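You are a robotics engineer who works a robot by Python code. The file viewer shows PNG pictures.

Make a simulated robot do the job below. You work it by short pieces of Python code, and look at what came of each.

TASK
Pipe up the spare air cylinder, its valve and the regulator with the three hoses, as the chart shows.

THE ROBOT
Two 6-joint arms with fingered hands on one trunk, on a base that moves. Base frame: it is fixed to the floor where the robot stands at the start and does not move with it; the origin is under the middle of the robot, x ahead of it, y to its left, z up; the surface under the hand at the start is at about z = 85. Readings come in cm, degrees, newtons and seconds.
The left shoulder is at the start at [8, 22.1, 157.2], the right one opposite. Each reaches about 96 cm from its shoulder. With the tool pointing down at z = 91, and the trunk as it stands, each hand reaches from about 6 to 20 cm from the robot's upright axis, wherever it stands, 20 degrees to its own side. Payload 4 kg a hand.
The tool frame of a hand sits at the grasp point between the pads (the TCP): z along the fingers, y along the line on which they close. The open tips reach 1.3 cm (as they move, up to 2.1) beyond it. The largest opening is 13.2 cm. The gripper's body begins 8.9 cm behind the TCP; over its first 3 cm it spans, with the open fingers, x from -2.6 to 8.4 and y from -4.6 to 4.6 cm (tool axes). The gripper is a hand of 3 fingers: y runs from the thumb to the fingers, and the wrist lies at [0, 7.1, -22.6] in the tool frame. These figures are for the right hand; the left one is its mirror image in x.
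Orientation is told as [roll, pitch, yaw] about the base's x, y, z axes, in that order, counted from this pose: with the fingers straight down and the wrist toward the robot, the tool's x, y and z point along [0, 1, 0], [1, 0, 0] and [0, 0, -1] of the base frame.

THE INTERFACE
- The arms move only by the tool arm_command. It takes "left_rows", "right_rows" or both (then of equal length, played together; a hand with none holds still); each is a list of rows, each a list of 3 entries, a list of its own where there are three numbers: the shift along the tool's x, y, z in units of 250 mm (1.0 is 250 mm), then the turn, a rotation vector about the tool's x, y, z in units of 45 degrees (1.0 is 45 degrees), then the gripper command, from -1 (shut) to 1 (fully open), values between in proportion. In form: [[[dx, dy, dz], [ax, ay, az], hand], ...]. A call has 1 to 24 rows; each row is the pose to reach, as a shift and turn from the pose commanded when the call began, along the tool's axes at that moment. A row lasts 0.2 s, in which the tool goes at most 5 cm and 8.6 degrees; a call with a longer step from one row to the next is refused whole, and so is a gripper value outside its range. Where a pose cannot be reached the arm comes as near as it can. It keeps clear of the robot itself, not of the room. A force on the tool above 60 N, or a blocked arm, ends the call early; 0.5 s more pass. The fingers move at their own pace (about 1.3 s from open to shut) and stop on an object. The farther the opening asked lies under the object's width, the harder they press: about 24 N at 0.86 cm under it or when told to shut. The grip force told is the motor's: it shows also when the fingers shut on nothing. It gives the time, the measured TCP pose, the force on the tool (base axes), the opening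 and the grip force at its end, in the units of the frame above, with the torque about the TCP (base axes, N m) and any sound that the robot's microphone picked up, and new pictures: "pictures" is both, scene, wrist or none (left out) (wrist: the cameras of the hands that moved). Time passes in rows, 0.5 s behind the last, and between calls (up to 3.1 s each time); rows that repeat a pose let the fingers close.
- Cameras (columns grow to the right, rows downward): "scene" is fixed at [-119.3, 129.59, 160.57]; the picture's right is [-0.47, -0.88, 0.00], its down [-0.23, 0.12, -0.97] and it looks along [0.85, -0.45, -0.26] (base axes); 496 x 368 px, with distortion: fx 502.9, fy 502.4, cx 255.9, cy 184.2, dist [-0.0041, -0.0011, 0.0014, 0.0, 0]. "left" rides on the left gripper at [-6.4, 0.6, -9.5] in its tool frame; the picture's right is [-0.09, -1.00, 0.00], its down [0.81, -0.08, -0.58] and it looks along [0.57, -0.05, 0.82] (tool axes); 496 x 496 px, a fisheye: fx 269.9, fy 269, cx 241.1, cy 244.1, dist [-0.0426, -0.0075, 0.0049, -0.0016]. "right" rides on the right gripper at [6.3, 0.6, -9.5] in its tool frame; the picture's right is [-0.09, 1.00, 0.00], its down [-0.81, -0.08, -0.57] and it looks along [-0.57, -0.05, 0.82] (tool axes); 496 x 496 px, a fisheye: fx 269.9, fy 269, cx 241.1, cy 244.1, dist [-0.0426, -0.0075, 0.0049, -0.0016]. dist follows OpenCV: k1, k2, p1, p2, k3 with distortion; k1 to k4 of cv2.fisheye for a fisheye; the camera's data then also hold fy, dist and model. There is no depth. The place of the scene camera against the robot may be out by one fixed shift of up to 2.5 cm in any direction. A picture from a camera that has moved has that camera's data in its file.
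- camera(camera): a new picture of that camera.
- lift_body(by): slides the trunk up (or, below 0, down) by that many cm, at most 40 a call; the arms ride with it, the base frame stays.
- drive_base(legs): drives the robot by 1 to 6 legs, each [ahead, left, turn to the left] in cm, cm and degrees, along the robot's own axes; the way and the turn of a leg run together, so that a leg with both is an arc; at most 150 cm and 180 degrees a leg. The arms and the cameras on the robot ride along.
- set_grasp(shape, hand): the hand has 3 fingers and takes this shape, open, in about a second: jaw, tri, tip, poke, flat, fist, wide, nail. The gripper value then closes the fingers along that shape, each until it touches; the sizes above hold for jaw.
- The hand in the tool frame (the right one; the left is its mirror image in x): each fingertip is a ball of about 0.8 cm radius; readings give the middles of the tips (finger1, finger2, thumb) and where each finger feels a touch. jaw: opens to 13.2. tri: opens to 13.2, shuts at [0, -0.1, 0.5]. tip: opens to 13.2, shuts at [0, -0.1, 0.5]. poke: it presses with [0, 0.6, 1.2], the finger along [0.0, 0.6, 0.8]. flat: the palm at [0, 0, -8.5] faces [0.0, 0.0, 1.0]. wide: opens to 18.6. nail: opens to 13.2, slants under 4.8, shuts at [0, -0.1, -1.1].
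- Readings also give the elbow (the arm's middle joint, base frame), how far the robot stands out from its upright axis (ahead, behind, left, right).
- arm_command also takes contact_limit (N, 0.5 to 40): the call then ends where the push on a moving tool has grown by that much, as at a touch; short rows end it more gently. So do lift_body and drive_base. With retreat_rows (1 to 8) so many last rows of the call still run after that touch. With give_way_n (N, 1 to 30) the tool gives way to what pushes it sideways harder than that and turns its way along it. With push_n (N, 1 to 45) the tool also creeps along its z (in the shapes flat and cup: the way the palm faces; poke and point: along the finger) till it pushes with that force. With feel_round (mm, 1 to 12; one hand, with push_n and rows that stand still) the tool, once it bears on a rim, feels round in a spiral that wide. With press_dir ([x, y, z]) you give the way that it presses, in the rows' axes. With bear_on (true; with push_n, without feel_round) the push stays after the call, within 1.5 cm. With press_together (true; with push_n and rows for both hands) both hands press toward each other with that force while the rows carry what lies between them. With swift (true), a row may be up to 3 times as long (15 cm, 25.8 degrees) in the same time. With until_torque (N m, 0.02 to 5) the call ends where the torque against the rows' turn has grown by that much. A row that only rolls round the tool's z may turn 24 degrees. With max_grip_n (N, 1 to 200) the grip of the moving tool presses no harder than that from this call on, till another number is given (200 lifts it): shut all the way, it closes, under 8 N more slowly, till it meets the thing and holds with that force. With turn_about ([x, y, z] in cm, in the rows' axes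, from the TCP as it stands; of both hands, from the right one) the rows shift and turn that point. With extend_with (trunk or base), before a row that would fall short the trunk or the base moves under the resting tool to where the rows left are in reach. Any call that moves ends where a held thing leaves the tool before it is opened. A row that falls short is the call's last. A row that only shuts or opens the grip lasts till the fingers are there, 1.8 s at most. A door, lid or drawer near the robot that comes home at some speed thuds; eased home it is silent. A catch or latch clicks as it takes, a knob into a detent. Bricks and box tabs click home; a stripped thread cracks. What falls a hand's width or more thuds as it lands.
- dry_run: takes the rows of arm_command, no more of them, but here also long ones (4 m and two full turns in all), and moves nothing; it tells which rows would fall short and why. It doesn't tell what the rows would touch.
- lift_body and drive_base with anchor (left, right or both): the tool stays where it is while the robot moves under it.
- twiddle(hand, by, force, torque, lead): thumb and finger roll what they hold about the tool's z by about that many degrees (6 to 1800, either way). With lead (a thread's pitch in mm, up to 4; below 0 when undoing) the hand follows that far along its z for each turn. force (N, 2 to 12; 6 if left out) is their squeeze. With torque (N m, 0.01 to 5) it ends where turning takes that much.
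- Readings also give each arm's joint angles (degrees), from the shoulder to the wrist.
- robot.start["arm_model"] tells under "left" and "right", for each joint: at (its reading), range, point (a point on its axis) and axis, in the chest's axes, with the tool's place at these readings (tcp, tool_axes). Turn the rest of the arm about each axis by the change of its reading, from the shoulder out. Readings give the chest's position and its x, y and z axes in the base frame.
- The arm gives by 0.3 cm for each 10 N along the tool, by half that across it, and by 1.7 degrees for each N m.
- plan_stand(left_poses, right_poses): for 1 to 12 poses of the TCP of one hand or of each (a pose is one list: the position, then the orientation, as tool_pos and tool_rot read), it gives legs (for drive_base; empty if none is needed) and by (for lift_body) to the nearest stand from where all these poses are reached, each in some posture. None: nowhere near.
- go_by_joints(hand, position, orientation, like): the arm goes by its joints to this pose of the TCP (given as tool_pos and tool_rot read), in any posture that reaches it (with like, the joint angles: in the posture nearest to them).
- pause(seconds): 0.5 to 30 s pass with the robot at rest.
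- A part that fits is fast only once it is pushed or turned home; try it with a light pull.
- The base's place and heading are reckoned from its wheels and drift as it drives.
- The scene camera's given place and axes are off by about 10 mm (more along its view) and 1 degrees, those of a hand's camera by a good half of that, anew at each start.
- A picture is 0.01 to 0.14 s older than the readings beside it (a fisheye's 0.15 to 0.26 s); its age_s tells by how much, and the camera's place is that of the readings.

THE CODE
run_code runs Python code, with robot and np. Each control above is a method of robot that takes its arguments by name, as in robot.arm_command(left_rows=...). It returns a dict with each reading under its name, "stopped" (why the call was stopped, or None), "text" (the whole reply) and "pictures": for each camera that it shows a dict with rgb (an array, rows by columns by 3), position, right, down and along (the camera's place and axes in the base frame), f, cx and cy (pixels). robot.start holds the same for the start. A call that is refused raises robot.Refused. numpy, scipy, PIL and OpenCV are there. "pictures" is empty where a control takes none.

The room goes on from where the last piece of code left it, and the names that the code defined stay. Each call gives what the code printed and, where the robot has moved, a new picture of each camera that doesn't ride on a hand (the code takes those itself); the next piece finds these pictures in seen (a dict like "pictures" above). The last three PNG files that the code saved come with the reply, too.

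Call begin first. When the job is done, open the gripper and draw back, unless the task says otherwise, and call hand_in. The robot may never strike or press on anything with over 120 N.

Request:
begin()

```text
The code runs in /workdir/runs/start0.
time: 0.0
left_tool_pos: [33.28, 70.72, 103.99]
left_tool_rot: [-0.1, 0.1, 0.0]
left_ft_force: [-0.1, -0.7, 1.0]
left_ft_torque: [0.04, -0.02, -0.03]
left_gripper_width: 13.2
left_grip_force: 0.0
left_shape: jaw
left_fingertips: [[-1.17, 7.41, 0.53], [1.18, 7.27, 0.51], [-0.04, -7.48, 0.39]]
left_joint angles: [56.5, 33.1, 0.0, 61.1, -35.9, -114.2, -65.7]
left_elbow: [21.06, 42.19, 128.17]
right_tool_pos: [60.57, -7.57, 98.7]
right_tool_rot: [-0.2, 0.1, 0.0]
right_ft_force: [-0.3, 0.0, 1.3]
right_ft_torque: [-0.02, 0.02, -0.01]
right_gripper_width: 13.2
right_grip_force: 0.2
right_shape: jaw
right_fingertips: [[1.27, 7.43, 0.46], [-1.12, 7.37, 0.48], [-0.04, -7.53, 0.41]]
right_joint angles: [-13.6, 43.7, 0.0, 33.3, 9.7, -115.8, 14.8]
right_elbow: [35.81, -14.99, 132.65]
trunk travel left (down, up): [-82.5, 1.5]
robot x, y, heading: [-0.16, -0.18, 0.0]
stands out: [73.9, 29.0, 76.0, 30.5]
chest position: [0.47, 0.23, 157.14]
chest axes: [[1.0, 0.0, -0.0029], [0.0, 1.0, -0.0017], [0.0029, 0.0017, 1.0]]
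at 0 s; pictures: scene
```

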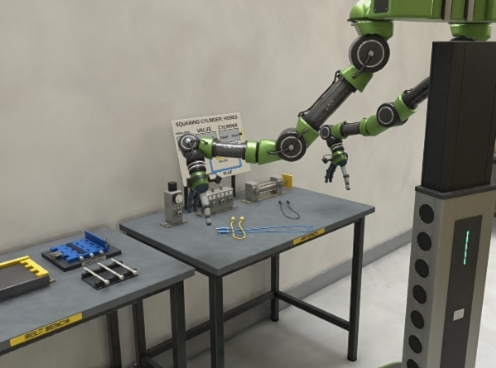

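```python
from PIL import Image
import cv2, json
print(robot.start.keys())
print(robot.start['arm_model'])
def save(p,name,s=2):
    im=Image.fromarray(np.asarray(p['rgb']).astype(np.uint8))
    im=im.resize((im.width*s,im.height*s),Image.BICUBIC); im.save(name)
P={}
for c in ['scene','left','right']:
    r=robot.camera(camera=c)
    P[c]=r['pictures'][c]
    print({k:v for k,v in P[c].items() if k!='rgb'})
    save(P[c],c+'.png',2 if c!='scene' else 3)
```

```text
dict_keys(['stopped', 'text', 'time', 'left_tool_pos', 'left_tool_rot', 'left_ft_force', 'left_ft_torque', 'left_gripper_width', 'left_grip_force', 'left_shape', 'left_fingertips', 'left_joint angles', 'left_elbow', 'right_tool_pos', 'right_tool_rot', 'right_ft_force', 'right_ft_torque', 'right_gripper_width', 'right_grip_force', 'right_shape', 'right_fingertips', 'right_joint angles', 'right_elbow', 'trunk travel left (down, up)', 'robot x, y, heading', 'stands out', 'chest position', 'chest axes', 'pictures', 'arm_model'])
{'left': {'at': [56.54, 33.15, 0.0, 61.13, -35.92, -114.17, -65.75], 'range': [[-107.0, 107.0], [-66.0, 124.0], [0.0, 0.0], [2.0, 147.0], [-164.0, 164.0], [-115.0, 115.0], [-172.0, 172.0]], 'point': [[7.52, 21.79, 10.43], [7.55, 21.81, 0.07], [10.97, 26.96, -9.33], [20.69, 41.62, -29.18], [26.87, 50.97, -32.11], [39.66, 70.31, -30.31], [35.18, 70.32, -35.69]], 'axis': [[-0.0029, -0.0017, 1.0], [0.8343, -0.5514, 0.0014], [0.0, 0.0, 0.0], [0.8343, -0.5514, 0.0014], [-0.5496, -0.8318, -0.0775], [0.7014, -0.409, -0.5837], [0.6391, -0.0017, 0.7691]], 'slides': [False, False, False, False, False, False, False], 'tcp': [32.69, 70.36, -52.9], 'tool_axes': [[-0.0004, 1.0, 0.0025], [1.0, 0.0004, 0.0048], [0.0048, 0.0025, -1.0]]}, 'right': {'at': [-13.62, 43.69, 0.0, 33.32, 9.69, -115.78, 14.76], 'range':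 [[-107.0, 107.0], [-66.0, 124.0], [0.0, 0.0], [2.0, 147.0], [-164.0, 164.0], [-115.0, 115.0], [-172.0, 172.0]], 'point': [[7.52, -22.37, 10.36], [7.55, -22.35, 0.0], [15.13, -20.51, -8.11], [35.46, -15.56, -24.41], [45.01, -13.24, -30.53], [67.05, -7.9, -35.69], [62.57, -7.88, -41.07]], 'axis': [[0.0029, 0.0017, -1.0], [0.2356, -0.9719, -0.001], [0.0, 0.0, 0.0], [0.2356, -0.9719, -0.001], [0.9476, 0.2299, -0.2218], [0.1959, -0.9666, -0.1652], [-0.6393, 0.0018, -0.7689]], 'slides': [False, False, False, False, False, False, False], 'tcp': [60.08, -7.84, -58.28], 'tool_axes': [[0.0, 1.0, 0.0024], [1.0, 0.0, 0.0045], [0.0045, 0.0024, -1.0]]}}
{'position': array([-119.3 ,  129.59,  160.57]), 'right': array([-0.4678, -0.8839,  0.    ]), 'down': array([-0.2286,  0.121 , -0.966 ]), 'along': array([ 0.8538, -0.4518, -0.2587]), 'f': 502.9, 'cx': 255.9, 'cy': 184.2, 'fy': 502.4, 'dist': array([-0.0041, -0.0011,  0.0014,  0.    ,  0.    ]), 'model': 'radial', 'age_s': 0.055}
{'position': array([ 33.86,  64.34, 113.38]), 'right': array([-9.957e-01, -9.320e-02,  6.000e-04]), 'down': array([-0.0759,  0.8154,  0.5739]), 'along': array([-0.0539,  0.5714, -0.8189]), 'f': 269.9, 'cx': 241.1, 'cy': 244.1, 'fy': 269.0, 'dist': array([-0.0426, -0.0075,  0.0049, -0.0016]), 'model': 'fisheye', 'age_s': 0.193}
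{'position': array([ 61.15,  -1.06, 108.01]), 'right': array([ 0.9957, -0.0924, -0.0015]), 'down': array([-0.0746, -0.8133,  0.5771]), 'along': array([-0.0545, -0.5744, -0.8167]), 'f': 269.9, 'cx': 241.1, 'cy': 244.1, 'fy': 269.0, 'dist': array([-0.0426, -0.0075,  0.0049, -0.0016]), 'model': 'fisheye', 'age_s': 0.203}
at 0 s; pictures: scene.png, left.png, right.png
```

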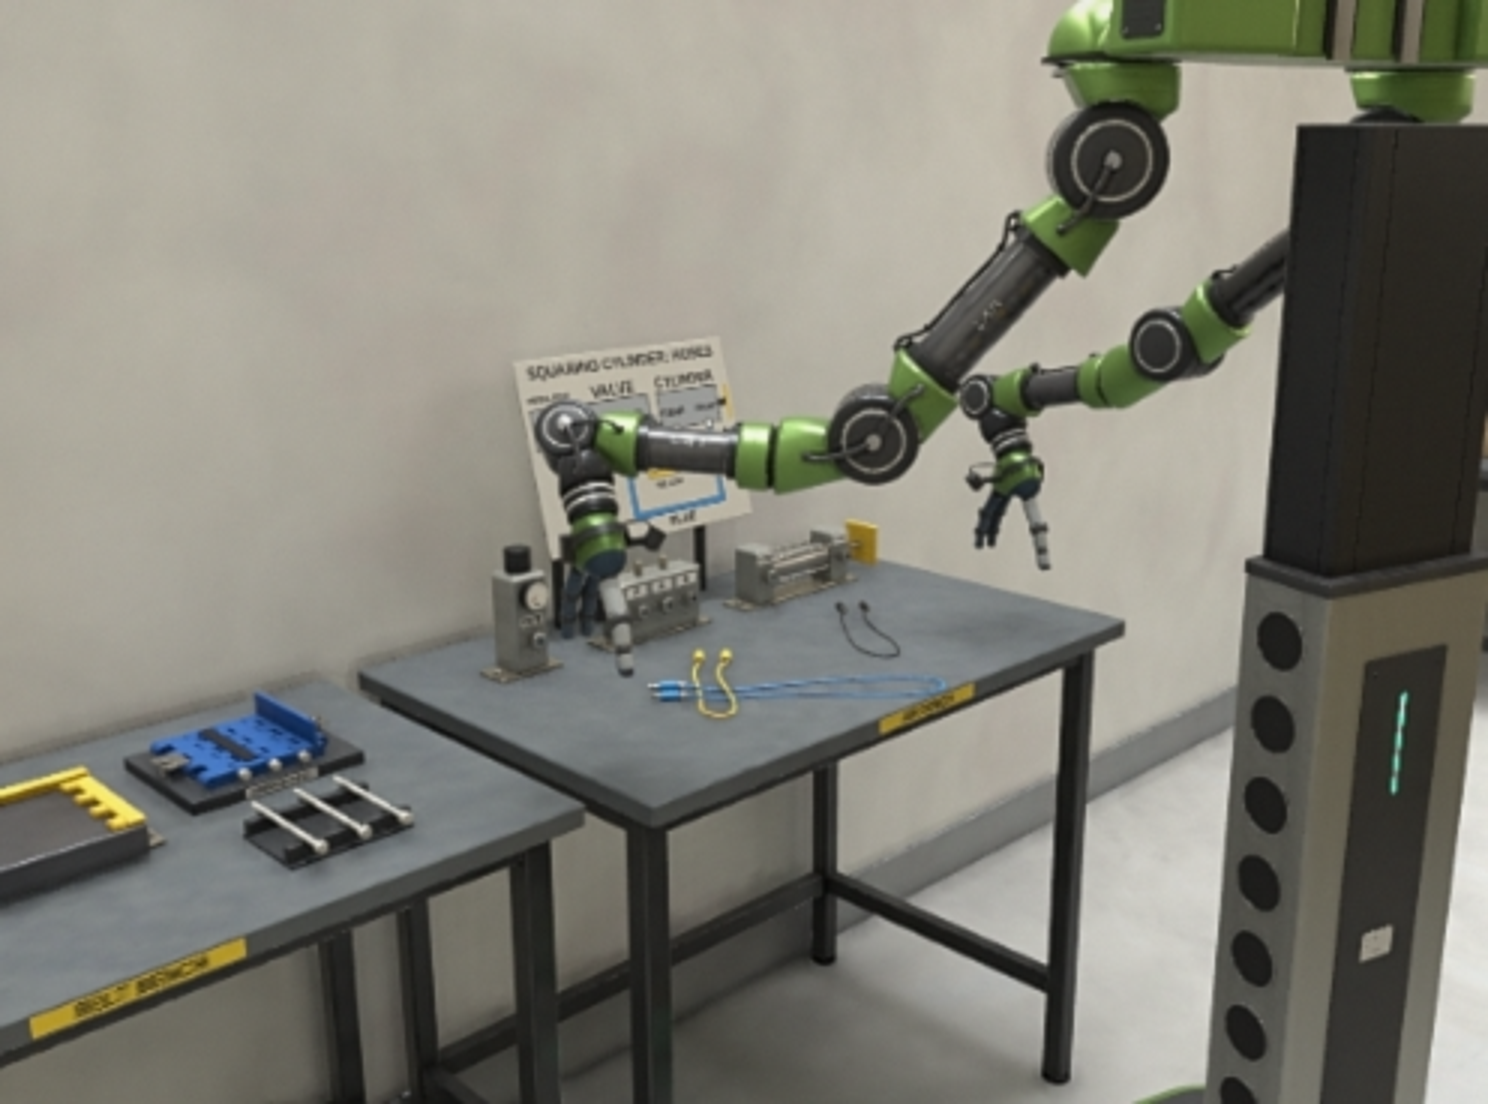

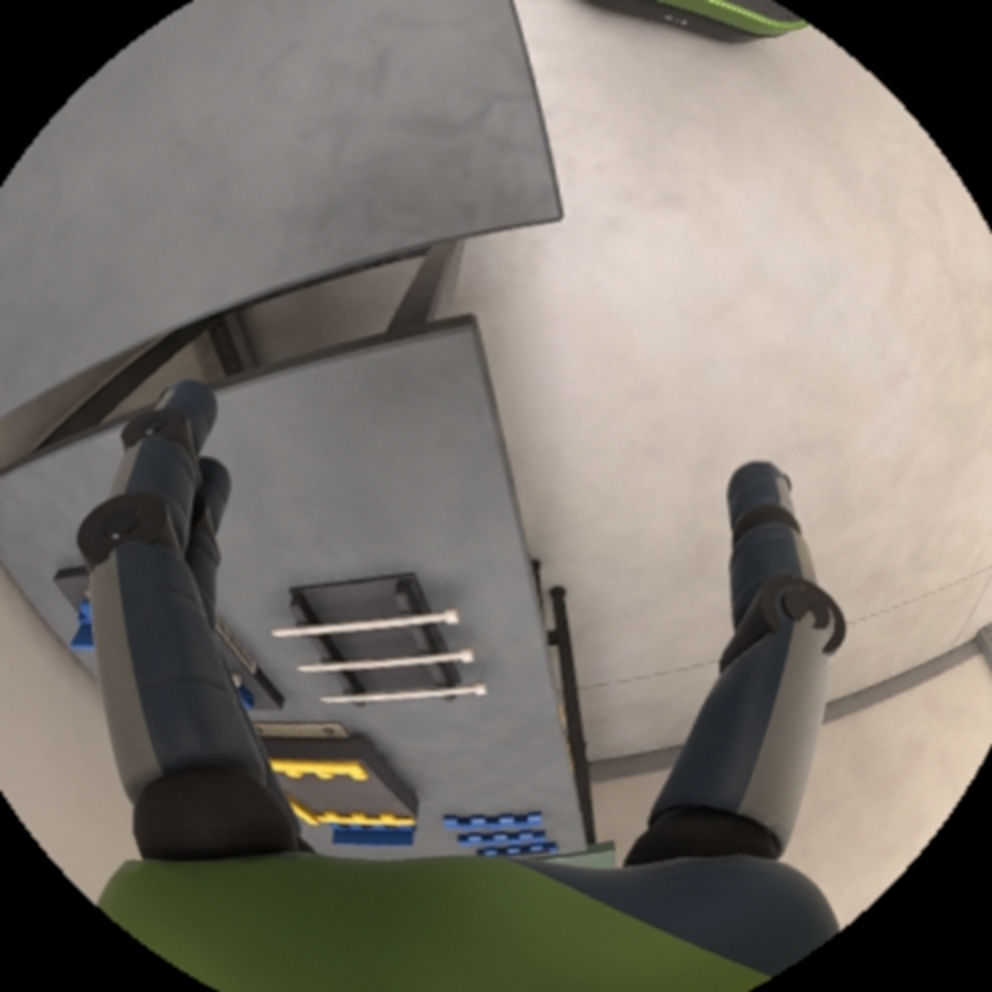

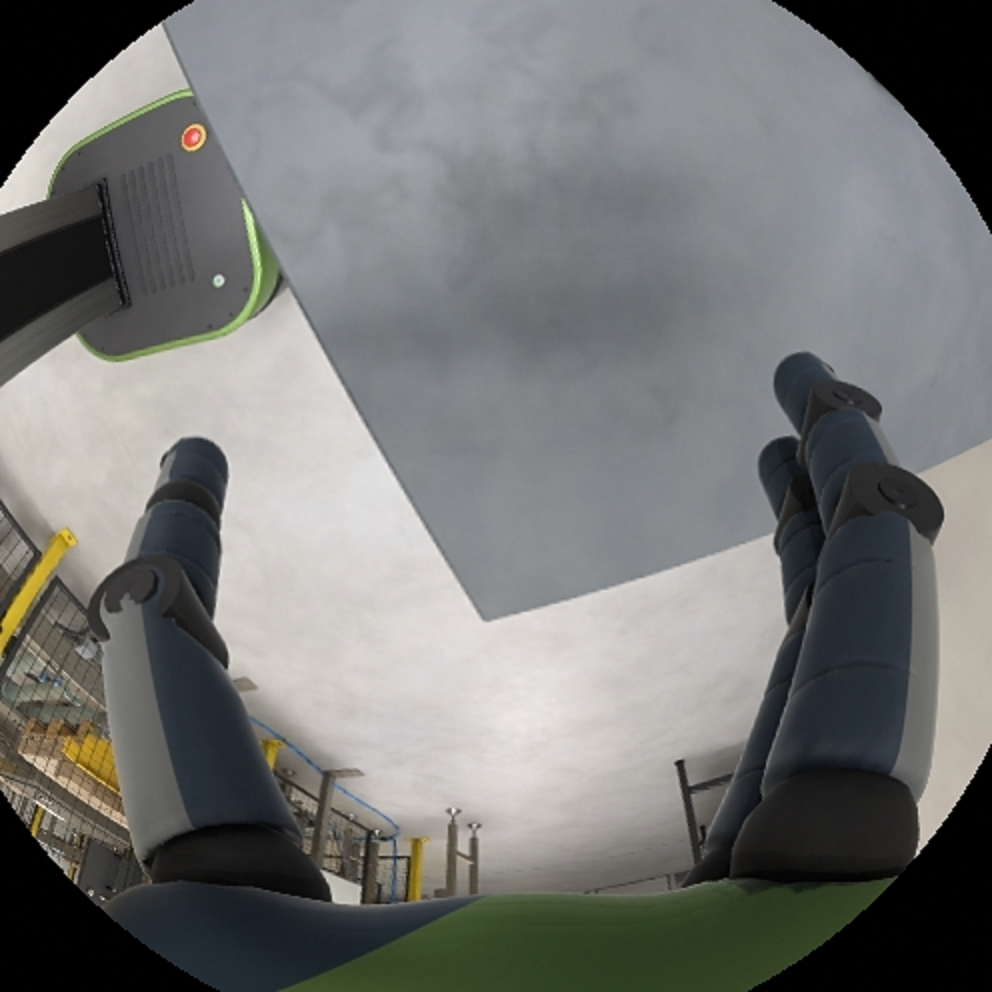

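```python
from scipy.spatial.transform import Rotation as Rot
np.set_printoptions(precision=2,suppress=True)
R0=np.array([[0,1,0],[1,0,0],[0,0,-1.]]).T
def rpy2R(rpy): return Rot.from_euler('xyz',rpy,degrees=True).as_matrix()@R0
def R2rpy(R): return Rot.from_matrix(R@R0.T).as_euler('xyz',degrees=True)
def camR(p): return np.array([p['right'],p['down'],p['along']]).T
def K(p): return np.array([[p['f'],0,p['cx']],[0,p['fy'],p['cy']],[0,0,1.]])
def ray(p,uv):
    uv=np.array(uv,float).reshape(-1,1,2)
    if p['model']=='fisheye':
        x=(uv[:,0,0]-p['cx'])/p['f']; y=(uv[:,0,1]-p['cy'])/p['fy']
        td=np.hypot(x,y); th=td.copy(); k=p['dist']
        for i in range(20):
            f=th*(1+k[0]*th**2+k[1]*th**4+k[2]*th**6+k[3]*th**8)-td
            df=1+3*k[0]*th**2+5*k[1]*th**4+7*k[2]*th**6+9*k[3]*th**8
            th-=f/df
        s=np.sin(th)/np.maximum(td,1e-9)
        d=np.stack([x*s,y*s,np.cos(th)],1)
    else:
        n=cv2.undistortPoints(uv,K(p),np.array(p['dist']))[:,0]
        d=np.c_[n,np.ones(len(n))]; d/=np.linalg.norm(d,axis=1)[:,None]
    d=d@camR(p).T
    return d[0] if len(d)==1 else d
def proj(p,X):
    X=np.array(X,float).reshape(-1,3); c=(X-p['position'])@camR(p)
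    if p['model']=='fisheye':
        r=np.hypot(c[:,0],c[:,1]); th=np.arctan2(r,c[:,2]); k=p['dist']
        td=th*(1+k[0]*th**2+k[1]*th**4+k[2]*th**6+k[3]*th**8)
        uv=np.stack([p['f']*td*c[:,0]/np.maximum(r,1e-9)+p['cx'],p['fy']*td*c[:,1]/np.maximum(r,1e-9)+p['cy']],1)
    else:
        uv=cv2.projectPoints(c,np.zeros(3),np.zeros(3),K(p),np.array(p['dist']))[0][:,0]
    return uv[0] if len(uv)==1 else uv
def onz(p,uv,z=85):
    d=ray(p,uv); o=np.array(p['position'])
    return o+d*((z-o[2])/d[...,2])[...,None]
def s2(uv,s): return (np.array(uv,float)+0.5)/s-0.5
for n,uv in dict(c_near=(655,810),c_right=(1124,622),c_left=(358,672),reg=(525,672),valve=(655,635),cyl=(795,595),blk1=(840,607),blk2=(865,607),blkb=(890,655),y1=(699,656),y2=(726,656),yb=(720,717),b1=(668,686),b2=(668,696),bb=(945,685),other=(583,812)).items():
    print(n,onz(P['scene'],s2(uv,3)))
print(onz(P['right'],s2((485,620),2)),onz(P['right'],s2((165,22),2)),onz(P['right'],s2((990,438),2)))
print(onz(P['left'],s2((562,217),2)),onz(P['left'],s2((512,0),2)),onz(P['left'],s2((0,418),2)),onz(P['left'],s2((473,317),2)))
```

```text
c_near [32.61 64.44 85.  ]
c_right [ 63.9  -33.93  85.  ]
c_left [98.32 84.03 85.  ]
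reg [86.58 61.93 85.  ]
valve [93.83 37.54 85.  ]
cyl [103.08   6.69  85.  ]
blk1 [93.18  3.36 85.  ]
blk2 [91.18 -0.42 85.  ]
blkb [67.68  9.41 85.  ]
y1 [81.07 35.74 85.  ]
y2 [79.12 32.06 85.  ]
yb [56.25 44.29 85.  ]
b1 [70.97 45.51 85.  ]
b2 [67.16 47.23 85.  ]
bb [52.44  9.58 85.  ]
other [36.08 72.17 85.  ]
[ 58.8  -27.67  85.  ] [47.42 10.53 85.  ] [ 98.35 -16.05  85.  ]
[29.52 66.69 85.  ] [33.32 54.28 85.  ] [73.88 80.59 85.  ] [33.58 72.84 85.  ]
at 0 s; pictures: none, as the robot has not moved
```

```python
r=robot.drive_base(legs=[[0,0,17.2]])
print(r['text'])
LAST=r
save(r['pictures']['scene'],'scene.png',3)
```

```text
time: 1.5
left_tool_pos: [10.84, 77.33, 104.04]
left_tool_rot: [-0.1, 0.1, 17.3]
left_ft_force: [-0.4, 0.0, 0.4]
left_ft_torque: [0.02, -0.01, -0.03]
left_gripper_width: 13.2
left_grip_force: 0.0
left_shape: jaw
left_fingertips: [[-1.17, 7.41, 0.53], [1.18, 7.27, 0.51], [-0.04, -7.48, 0.39]]
left_joint angles: [56.5, 33.2, 0.0, 61.1, -35.9, -114.2, -65.7]
left_elbow: [8.07, 46.01, 127.73]
right_tool_pos: [60.16, 10.79, 98.54]
right_tool_rot: [-0.2, 0.2, 17.3]
right_ft_force: [0.0, 0.2, -0.2]
right_ft_torque: [0.01, 0.01, 0.0]
right_gripper_width: 13.2
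right_grip_force: 0.0
right_shape: jaw
right_fingertips: [[1.27, 7.43, 0.46], [-1.12, 7.37, 0.48], [-0.04, -7.53, 0.41]]
right_joint angles: [-13.6, 44.0, 0.0, 32.8, 9.6, -115.6, 14.7]
right_elbow: [39.02, -3.73, 132.91]
trunk travel left (down, up): [-82.5, 1.5]
robot x, y, heading: [0.44, 0.27, 17.3]
stands out: [74.0, 29.0, 75.9, 30.6]
chest position: [0.48, 0.25, 157.14]
chest axes: [[0.9546, 0.2978, -0.0033], [-0.2978, 0.9546, -0.0009], [0.0029, 0.0019, 1.0]]
at 2 s; pictures: scene, scene.png
```

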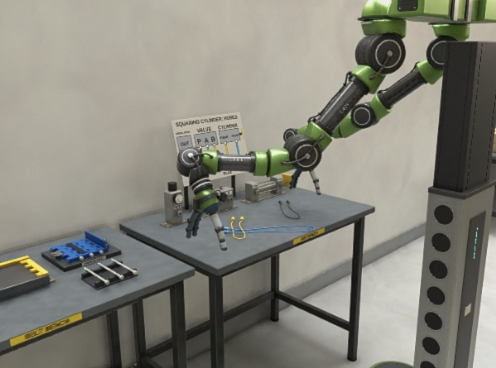

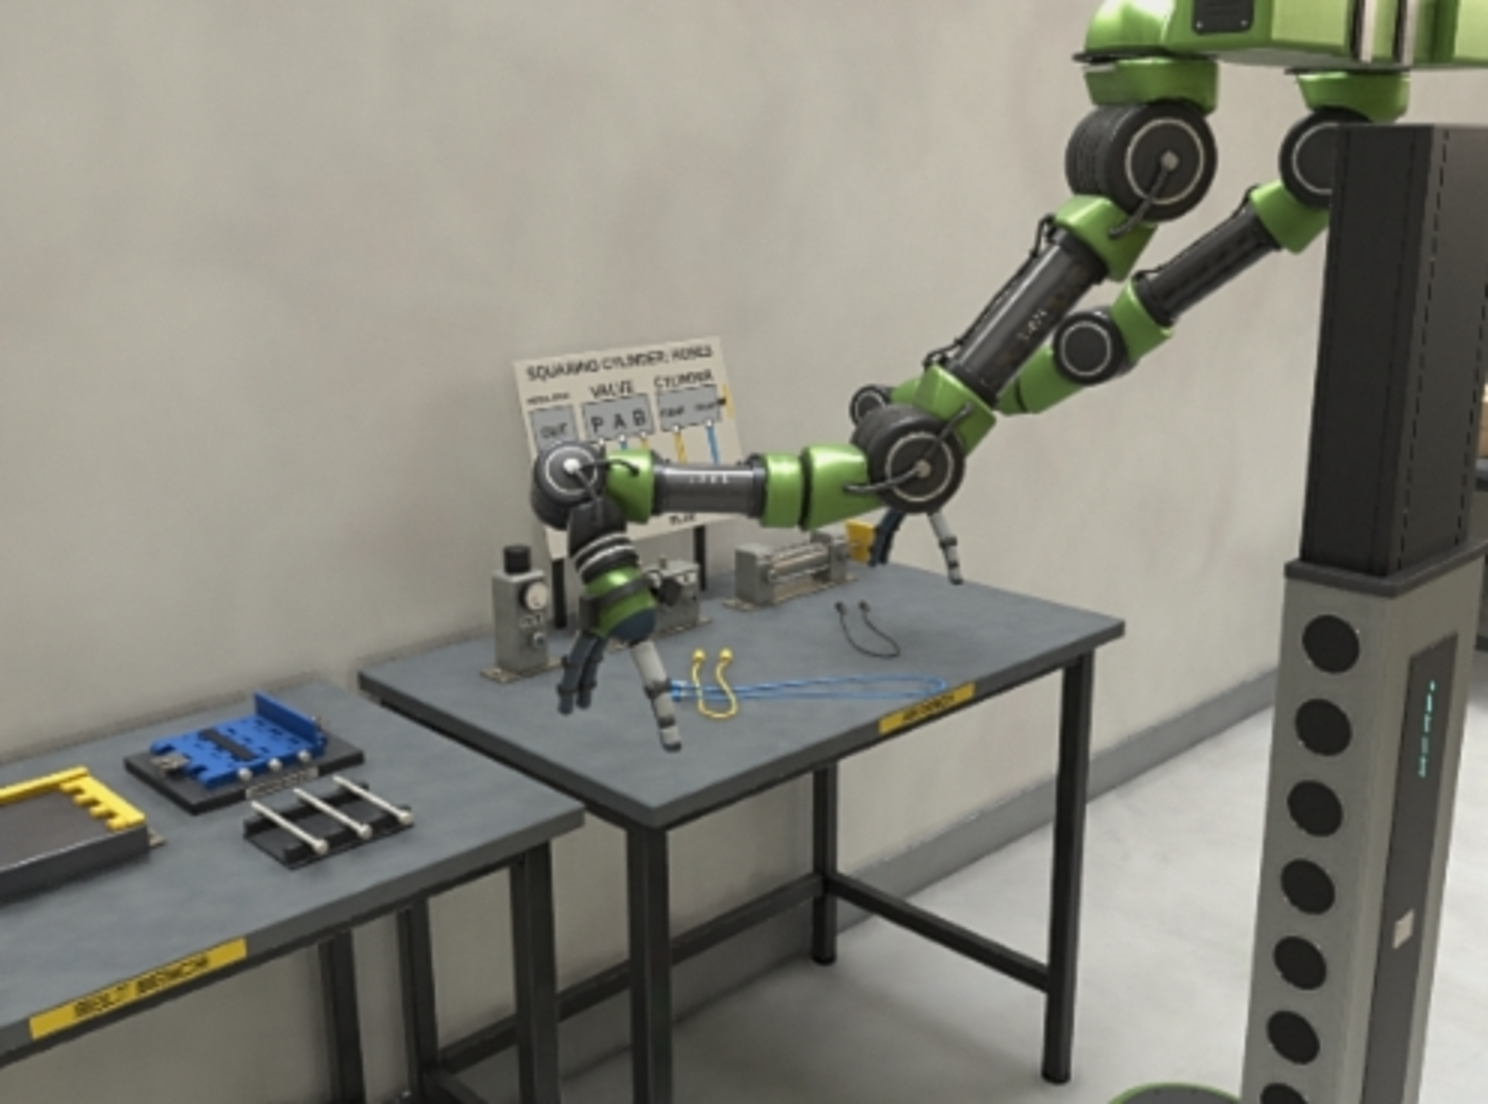

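```python
from scipy.optimize import least_squares
TH=17.3
RT=Rot.from_euler('z',TH,degrees=True).as_matrix()
def T2B(p): return np.array(p,float)@RT.T
def B2T(p): return np.array(p,float)@RT
AM=robot.start['arm_model']
def fk(h,q,full=False):
    m=AM[h]; R=np.eye(3); t=np.zeros(3); pts=[]
    for i in range(7):
        a=np.array(m['axis'][i]); p=np.array(m['point'][i])
        pts.append(R@p+t)
        if np.linalg.norm(a)<0.5: continue
        Ri=Rot.from_rotvec(a/np.linalg.norm(a)*np.radians(q[i]-m['at'][i])).as_matrix()
        t=R@(p-Ri@p)+t; R=R@Ri
    P_=R@np.array(m['tcp'])+t; Rr=R@np.array(m['tool_axes']).T
    return (P_,Rr,np.array(pts)) if full else (P_,Rr)
def chest(r=None):
    r=r or LAST
    return B2T(r['chest position']), RT.T@np.array(r['chest axes']).T
IDX=[0,1,3,4,5,6]
def ik(h,p,R,q0=None,ch=None):
    c,Rc=ch or chest()
    pc=Rc.T@(np.array(p)-c); Rl=Rc.T@R
    rg=np.array(AM[h]['range'])[IDX]
    if q0 is None: q0=LAST[h+'_joint angles']
    x0=np.clip(np.array(q0,float)[IDX],rg[:,0]+.01,rg[:,1]-.01)
    def f(x):
        q=np.zeros(7); q[IDX]=x; P_,Rr=fk(h,q)
        return np.r_[P_-pc,30*Rot.from_matrix(Rr@Rl.T).as_rotvec()]
    s=least_squares(f,x0,bounds=(rg[:,0],rg[:,1]),max_nfev=60)
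    q=np.zeros(7); q[IDX]=s.x
    return q,np.linalg.norm(s.fun)
def pose(h,r=None):
    r=r or LAST
    return B2T(r[h+'_tool_pos']), RT.T@rpy2R(r[h+'_tool_rot'])
def RR(roll,pitch,yaw): return rpy2R([roll,pitch,yaw])
for h in ['left','right']:
    p,R=pose(h); print(p,R2rpy(R),ik(h,p,R),LAST[h+'_joint angles'])
c,Rc=chest()
for dz in [0,-15,-25]:
  for name,p,R in [('a',[65,-5,115],RR(0,0,90)),('b',[70,0,110],RR(0,-20,90)),('c',[70,0,110],RR(0,0,-90)),('d',[75,0,105],RR(0,-45,0)),('e',[75,0,105],RR(30,0,90)),('f',[75,0,105],RR(-30,0,90))]:
    print(dz,name,R[:,2],ik('right',p,R,ch=(c+[0,0,dz],Rc)))
```

```text
[ 33.35  70.61 104.04] [-0.1  0.1  0. ] (array([  56.35,   34.03,    0.  ,   59.55,  -35.81, -113.9 ,  -65.35]), np.float64(3.638398902736955e-12)) [56.5, 33.2, 0.0, 61.1, -35.9, -114.2, -65.7]
[60.65 -7.59 98.54] [-0.2  0.2 -0. ] (array([ -13.81,   45.62,    0.  ,   29.36,    9.52, -114.06,   14.73]), np.float64(1.8408344227087267e-14)) [-13.6, 44.0, 0.0, 32.8, 9.6, -115.6, 14.7]
0 a [ 0.  0. -1.] (array([ -22.91,   42.6 ,    0.  ,   62.03,  -41.25, -115.  ,  -82.31]), np.float64(0.9481760260591499))
0 b [ 0.    0.34 -0.94] (array([-18.83,  49.81,   0.  ,  42.86, -19.17, -98.85, -73.07]), np.float64(1.045961563758762e-11))
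0 c [ 0.  0. -1.] (array([-13.73,  45.38,   0.  ,  49.43,  38.76, -84.94, 103.66]), np.float64(2.288251220053323e-12))
0 d [ 0.71  0.   -0.71] (array([-21.63,  37.91,   0.  ,  51.88,  -1.91, -85.14,  21.75]), np.float64(1.6530425715270967e-14))
0 e [-0.5   0.   -0.87] (array([-20.55,  63.25,   0.  ,  12.1 , -28.61, -98.41, -76.47]), np.float64(13.80720523450817))
0 f [ 0.5  -0.   -0.87] (array([-27.74,  46.52,   0.  ,  33.71, -49.16, -81.29, -42.69]), np.float64(1.7834332693838205e-13))
-15 a [ 0.  0. -1.] (array([ -22.83,   77.42,    0.  ,   16.37,  -40.14, -115.  ,  -78.63]), np.float64(7.904873441203372))
-15 b [ 0.    0.34 -0.94] (array([ -18.66,   56.38,    0.  ,   54.07,  -21.08, -115.  ,  -80.38]), np.float64(1.6067158123569383))
-15 c [ 0.  0. -1.] (array([ -13.74,   50.37,    0.  ,   65.4 ,   39.48, -101.26,  116.86]), np.float64(2.011977454174666e-14))
-15 d [ 0.71  0.   -0.71] (array([ -21.64,   40.54,    0.  ,   72.45,   -2.  , -108.32,   20.97]), np.float64(2.943584941414158e-14))
-15 e [-0.5   0.   -0.87] (array([ -20.63,   73.3 ,    0.  ,   12.1 ,  -30.63, -110.8 ,  -83.17]), np.float64(10.557657669917015))
-15 f [ 0.5  -0.   -0.87] (array([-27.75,  44.7 ,   0.  ,  62.35, -49.22, -99.01, -62.89]), np.float64(2.9379533684903034e-14))
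-25 a [ 0.  0. -1.] (array([ -22.6 ,   93.03,    0.  ,    2.  ,  -39.98, -115.  ,  -79.55]), np.float64(7.795151425942306))
-25 b [ 0.    0.34 -0.94] (array([ -18.61,   75.68,    0.  ,   31.43,  -21.15, -115.  ,  -81.02]), np.float64(4.706768207811703))
-25 c [ 0.  0. -1.] (array([ -13.75,   58.12,    0.  ,   67.88,   41.28, -109.06,  123.74]), np.float64(1.564453247884791e-09))
-25 d [ 0.71  0.   -0.71] (array([ -21.79,   46.71,    0.  ,   75.61,   -2.54, -115.  ,   20.88]), np.float64(2.4047786195030154))
-25 e [-0.5   0.   -0.87] (array([ -20.6 ,   82.25,    0.  ,    7.73,  -32.11, -115.  ,  -86.72]), np.float64(9.591592801459612))
-25 f [ 0.5  -0.   -0.87] (array([ -27.76,   50.19,    0.  ,   69.26,  -51.43, -106.95,  -72.67]), np.float64(3.2588707551138065e-14))
at 2 s; pictures: none, as the robot has not moved
```

```python
GR={'left':1.0,'right':1.0}
def mkrows(h,wps,g=None,step=3.0,astep=6.0,start=None):
    p0,R0_=start or pose(h); rows=[]; pa,Ra=p0,R0_
    g=GR[h] if g is None else g
    for p,R in wps:
        p=np.array(p,float); R=Ra if R is None else R
        rv=Rot.from_matrix(Ra.T@R).as_rotvec()
        n=int(max(1,np.ceil(np.linalg.norm(p-pa)/step),np.ceil(np.degrees(np.linalg.norm(rv))/astep)))
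        for i in range(1,n+1):
            pi=pa+(p-pa)*i/n; Ri=Ra@Rot.from_rotvec(rv*i/n).as_matrix()
            rows.append([list(R0_.T@(pi-p0)/25),list(np.degrees(Rot.from_matrix(R0_.T@Ri).as_rotvec())/45),g])
        pa,Ra=p,R
    return rows
def rep(r,h):
    p,R=pose(h,r)
    print(h,'t',r['time'],'pos',p,'rpy',R2rpy(R),'F',B2T(r[h+'_ft_force']),'w',r[h+'_gripper_width'],'gf',r[h+'_grip_force'],'q',r[h+'_joint angles'],'stopped',r['stopped'])
    for l in r['text'].split('\n'):
        if not any(l.startswith(k) for k in ['time','left_tool','right_tool','left_ft','right_ft','left_grip','right_grip','left_shape','right_shape','left_fingertips','right_fingertips','left_joint','right_joint','left_elbow','right_elbow','trunk','robot x','stands','chest']): print('  >>',l)
def cmd(h,rows,quiet=False,**kw):
    global LAST
    r=robot.arm_command(**{h+'_rows':rows},**kw); LAST=r; GR[h]=rows[-1][2]
    if not quiet: rep(r,h)
    return r
def move(h,p,R=None,g=None,step=3.0,astep=6.0,quiet=False,**kw):
    p=np.array(p,float)
    if R is None: R=pose(h)[1]
    for k in range(6):
        rows=mkrows(h,[(p,R)],g,step,astep)
        r=cmd(h,rows[:24],quiet=quiet or len(rows)>24,**kw)
        if len(rows)<=24: break
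        if r['stopped']: rep(r,h); break
    return r
def dry(h,wps,**kw):
    rows=mkrows(h,wps,step=8,astep=15)
    r=robot.dry_run(**{h+'_rows':rows}); print(r['text'])
PICS={}
def snap(h,name=None,s=2,rot=True):
    r=robot.camera(camera=h); p=dict(r['pictures'][h])
    for k in ['position','right','down','along']: p[k]=B2T(p[k])
    if h!='scene': p['tool']=pose(h)
    if name:
        PICS[name]=p
        im=Image.fromarray(np.asarray(p['rgb']).astype(np.uint8))
        im=im.resize((im.width*s,im.height*s),Image.BICUBIC)
        if rot and h!='scene': im=im.rotate(180)
        im.save(name+'.png')
    return p
dry('right',[([60,-7,112],None),([68,-2,112],RR(-25,0,90))])
dry('left',[([33,70,112],None),([50,50,115],RR(0,-25,0))])
```

```text
right hand would fall short: row 1, 2, 3, 4, 5, 6, 7, 8, 9 (row 1: joint 5 at its end (1 is at the shoulder); short by 6.6 cm and 0.0 degrees; another posture of the arm reaches the last pose; with extend_with the robot looks for a place from which the rows are in reach)
right fingertips at the last pose, as now bent (base frame): [[62.3, 25.0, 111.3], [64.4, 25.6, 112.3], [67.8, 11.1, 111.8]]
left hand would fall short: row 1, 2, 3, 4, 5 (row 1: joint 5 at its end (1 is at the shoulder); short by 7.1 cm and 0.0 degrees; no clear posture reaches the last pose from here; it does with the base 31.8 cm ahead and -31.8 to the left; it does with the tool turned by [25.0, -15.0, 9.0] degrees about the base axes; with extend_with the robot looks for a place from which the rows are in reach)
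left fingertips at the last pose, as now bent (base frame): [[39.7, 63.4, 117.7], [39.0, 65.7, 117.7], [26.4, 60.5, 111.4]]
at 2 s; pictures: scene
```

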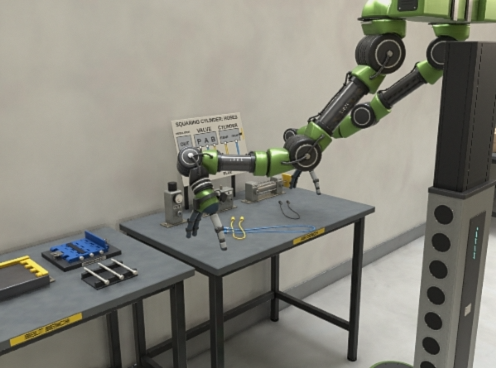

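```python
def chk(h,wps,ch=None,start=None,q0=None,verbose=True):
    pa,Ra=start or pose(h); q=q0 if q0 is not None else LAST[h+'_joint angles']; worst=0; mj=0
    for p,R in wps:
        p=np.array(p,float); R=Ra if R is None else R
        rv=Rot.from_matrix(Ra.T@R).as_rotvec()
        n=int(max(1,np.ceil(np.linalg.norm(p-pa)/5),np.ceil(np.degrees(np.linalg.norm(rv))/10)))
        for i in range(1,n+1):
            qn,e=ik(h,pa+(p-pa)*i/n,Ra@Rot.from_rotvec(rv*i/n).as_matrix(),q,ch); mj=max(mj,np.abs(qn-np.array(q)).max()); q=qn; worst=max(worst,e)
        if verbose: print(' ->',p,'q',q.round(0),'err %.2f worst %.2f maxjump %.0f'%(e,worst,mj))
        pa,Ra=p,R
    return q,worst
w=[([64,-7,102],RR(0,-25,0)),([68,-2,112],RR(-25,0,90))]
chk('right',w); dry('right',w)
w2=[([37,68,105],RR(0,-25,0)),([55,50,112],RR(0,-40,0))]
chk('left',w2); dry('left',w2)
```

```text
-> [ 64.  -7. 102.] q [ -16.   27.    0.   69.    4. -111.   17.] err 0.00 worst 0.48 maxjump 14
 -> [ 68.  -2. 112.] q [ -28.   32.    0.   72.  -47. -101.  -64.] err 0.00 worst 0.48 maxjump 14
right hand would fall short: row 1, 2, 3, 4, 5, 6, 7 (row 1: joint 5 at its end (1 is at the shoulder); short by 2.2 cm and 11.0 degrees; another posture of the arm reaches the last pose; with extend_with the robot looks for a place from which the rows are in reach)
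right fingertips at the last pose, as now bent (base frame): [[62.3, 25.0, 111.3], [64.4, 25.6, 112.3], [67.8, 11.1, 111.8]]
 -> [ 37.  68. 105.] q [  61.   24.    0.   79.  -14. -110.  -65.] err 0.00 worst 0.00 maxjump 8
 -> [ 55.  50. 112.] q [  37.   17.    0.   98.    0. -115.  -37.] err 0.26 worst 0.46 maxjump 8
left hand would fall short: row 5 (row 5: joint 5 at its end (1 is at the shoulder); short by 1.2 cm and 0.0 degrees; another posture of the arm reaches the last pose; with extend_with the robot looks for a place from which the rows are in reach)
left fingertips at the last pose, as now bent (base frame): [[43.6, 64.6, 116.4], [42.8, 66.9, 116.4], [32.2, 62.4, 106.8]]
at 2 s; pictures: scene
```

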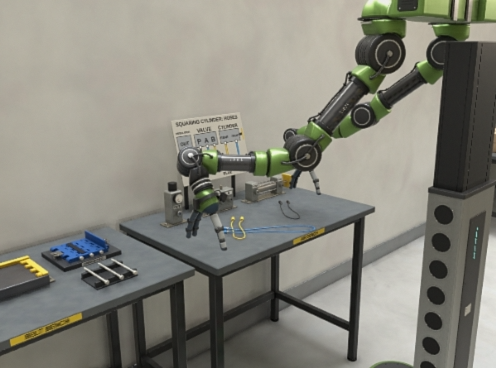

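```python
def gj(h,p,R,like=None):
    global LAST
    kw={} if like is None else dict(like=[float(x) for x in like])
    r=robot.go_by_joints(hand=h,position=list(T2B(p)),orientation=list(R2rpy(RT@R)),**kw); LAST=r; rep(r,h); return r
q,e=ik('right',[68,-2,112],RR(-25,0,90),[-28,32,0,72,-47,-101,-64]); print(q,e)
gj('right',[68,-2,112],RR(-25,0,90),q)
snap('right','v1',3);
```

```text
[ -28.42   32.33    0.     72.32  -47.25 -101.31  -63.54] 1.4667218004526734e-13
right t 4.3 pos [ 68.1   -1.92 112.06] rpy [-25.2   0.   90. ] F [-0.11  0.66 -0.8 ] w 13.2 gf 0.0 q [-28.2, 31.6, 0.0, 73.6, -47.3, -101.4, -63.9] stopped None
at 4 s; pictures: scene, v1.png
```

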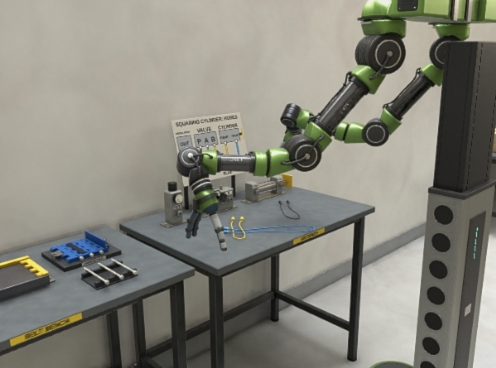

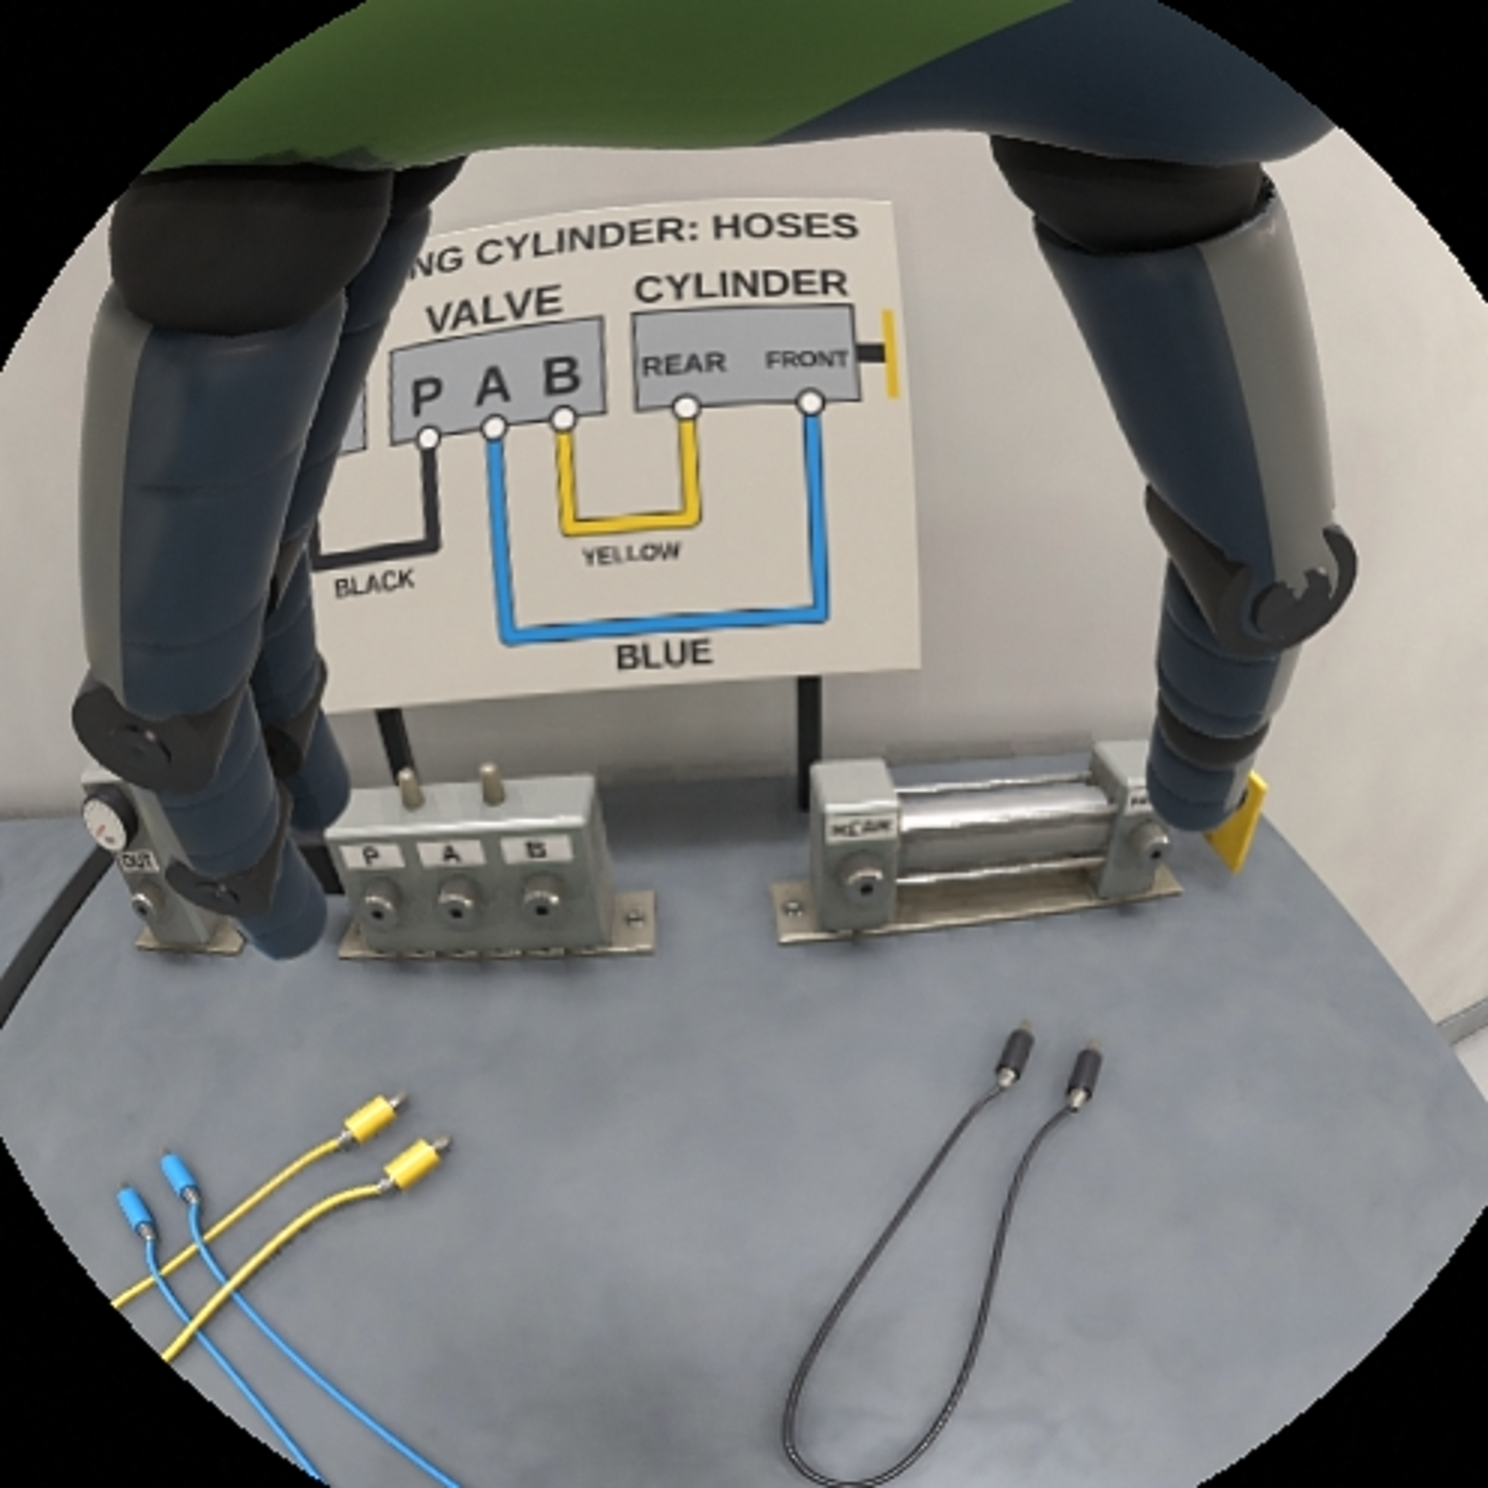

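```python
def uvr(uv,s=3): # rotated, scaled -> raw px
    return 495-s2(uv,s)
p=PICS['v1']
for n,uv in dict(k1=(1015,1055),k2=(1085,1072),y1=(370,1118),y2=(413,1163),b1=(178,1174),b2=(135,1208)).items(): print(n,onz(p,uvr(uv),86))
for n,uv in dict(v1=(340,957),v2=(655,953),c1=(780,943),c2=(1182,893),r1=(137,948),r2=(240,953)).items(): print(n,onz(p,uvr(uv),85))
w=[([68,20,110],RR(-25,0,90))]
q,e=chk('right',w)
if e<0.1:
    move('right',*w[0]); snap('right','v2',3)
```

```text
k1 [ 81.56 -14.82  86.  ]
k2 [ 79.57 -18.05  86.  ]
y1 [79.96 17.9  86.  ]
y2 [77.38 14.89 86.  ]
b1 [74.39 29.19 86.  ]
b2 [71.42 31.51 86.  ]
v1 [93.34 24.34 85.  ]
v2 [92.95  3.3  85.  ]
c1 [92.99 -4.09 85.  ]
c2 [ 92.56 -31.12  85.  ]
r1 [93.45 44.1  85.  ]
r2 [93.5  33.04 85.  ]
 -> [ 68.  20. 110.] q [-44.  63.   0.  12. -43. -89. -31.] err 2.67 worst 2.67 maxjump 30
at 4 s; pictures: none, as the robot has not moved
```

```python
c,Rc=chest()
for dz in [0,-5,-10,-15]:
  for z in [86.5,92,98]:
    s=''
    for du in range(45,86,5):
        q,e=ik('right',[du,-15,z],RR(0,0,90),[-20,50,0,40,-45,-100,-70],ch=(np.array([0,0,c[2]+dz]),Rc))
        s+=' %d:%s'%(du,('(%3.0f,%4.0f)'%(q[3],q[5])) if e<0.05 else '    x     ')
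    print(dz,z,s)
for dv in [-40,-30,-20,-10,0,10,20]:
    s=''
    for du in range(45,86,5):
        q,e=ik('right',[du,dv,90],RR(0,0,90),[-20,50,0,40,-45,-100,-70],ch=(np.array([0,0,c[2]]),Rc))
        s+=' %d:%s'%(du,('(%3.0f,%4.0f)'%(q[3],q[5])) if e<0.05 else '    x     ')
    print('v',dv,s)
```

```text
0 86.5  45:( 71, -93) 50:( 60, -90) 55:( 44, -84) 60:    x      65:    x      70:    x      75:    x      80:    x      85:    x     
0 92  45:( 83,-101) 50:( 74, -98) 55:( 61, -94) 60:( 45, -88) 65:    x      70:    x      75:    x      80:    x      85:    x     
0 98  45:( 94,-109) 50:( 85,-106) 55:( 74,-103) 60:( 61, -98) 65:( 41, -91) 70:    x      75:    x      80:    x      85:    x     
-5 86.5  45:( 82,-100) 50:( 72, -97) 55:( 60, -93) 60:( 43, -87) 65:    x      70:    x      75:    x      80:    x      85:    x     
-5 92  45:( 92,-108) 50:( 83,-105) 55:( 72,-101) 60:( 59, -97) 65:( 38, -89) 70:    x      75:    x      80:    x      85:    x     
-5 98  45:    x      50:( 93,-112) 55:( 83,-109) 60:( 70,-105) 65:( 54, -99) 70:( 26, -88) 75:    x      80:    x      85:    x     
-10 86.5  45:( 92,-107) 50:( 82,-104) 55:( 71,-101) 60:( 57, -96) 65:( 36, -88) 70:    x      75:    x      80:    x      85:    x     
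-10 92  45:(100,-114) 50:( 91,-111) 55:( 81,-108) 60:( 69,-104) 65:( 52, -98) 70:( 18, -84) 75:    x      80:    x      85:    x     
-10 98  45:    x      50:    x      55:( 89,-115) 60:( 78,-111) 65:( 63,-106) 70:( 43, -98) 75:    x      80:    x      85:    x     
-15 86.5  45:(100,-113) 50:( 91,-111) 55:( 80,-107) 60:( 68,-103) 65:( 51, -97) 70:    x      75:    x      80:    x      85:    x     
-15 92  45:    x      50:    x      55:( 88,-114) 60:( 76,-110) 65:( 62,-105) 70:( 41, -97) 75:    x      80:    x      85:    x     
-15 98  45:    x      50:    x      55:    x      60:    x      65:( 70,-112) 70:( 52,-105) 75:    x      80:    x      85:    x     
v -40  45:( 81, -75) 50:( 72, -75) 55:( 59, -73) 60:( 41, -69) 65:    x      70:    x      75:    x      80:    x      85:    x     
v -30  45:( 84, -85) 50:( 74, -84) 55:( 62, -81) 60:( 46, -77) 65:    x      70:    x      75:    x      80:    x      85:    x     
v -20  45:( 82, -94) 50:( 72, -92) 55:( 60, -88) 60:( 42, -83) 65:    x      70:    x      75:    x      80:    x      85:    x     
v -10  45:( 75,-101) 50:( 64, -97) 55:( 50, -92) 60:( 25, -82) 65:    x      70:    x      75:    x      80:    x      85:    x     
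v 0  45:( 62,-104) 50:( 49, -99) 55:( 26, -89) 60:    x      65:    x      70:    x      75:    x      80:    x      85:    x     
v 10  45:( 37,-100) 50:    x      55:    x      60:    x      65:    x      70:    x      75:    x      80:    x      85:    x     
v 20  45:    x      50:    x      55:    x      60:    x      65:    x      70:    x      75:    x      80:    x      85:    x
at 4 s; pictures: none, as the robot has not moved
```

```python
q,e=ik('left',[62,28,106],RR(8,0,-90),[20,40,0,60,45,-100,65]); print(q,e)
gj('left',[62,28,106],RR(8,0,-90),q)
snap('left','v2',3);
```

```text
[ -1.29  20.57   0.    83.66 -40.41 -95.58 -93.08] 1.9996628243576305e-14
left t 7.6 pos [ 62.06  28.03 105.9 ] rpy [  8.3  -0.1 -89.9] F [ 0.41 -0.02 -0.5 ] w 13.2 gf 0.0 q [-1.3, 20.1, 0.0, 84.9, -40.4, -96.1, -93.3] stopped None
at 8 s; pictures: scene, v2.png
```

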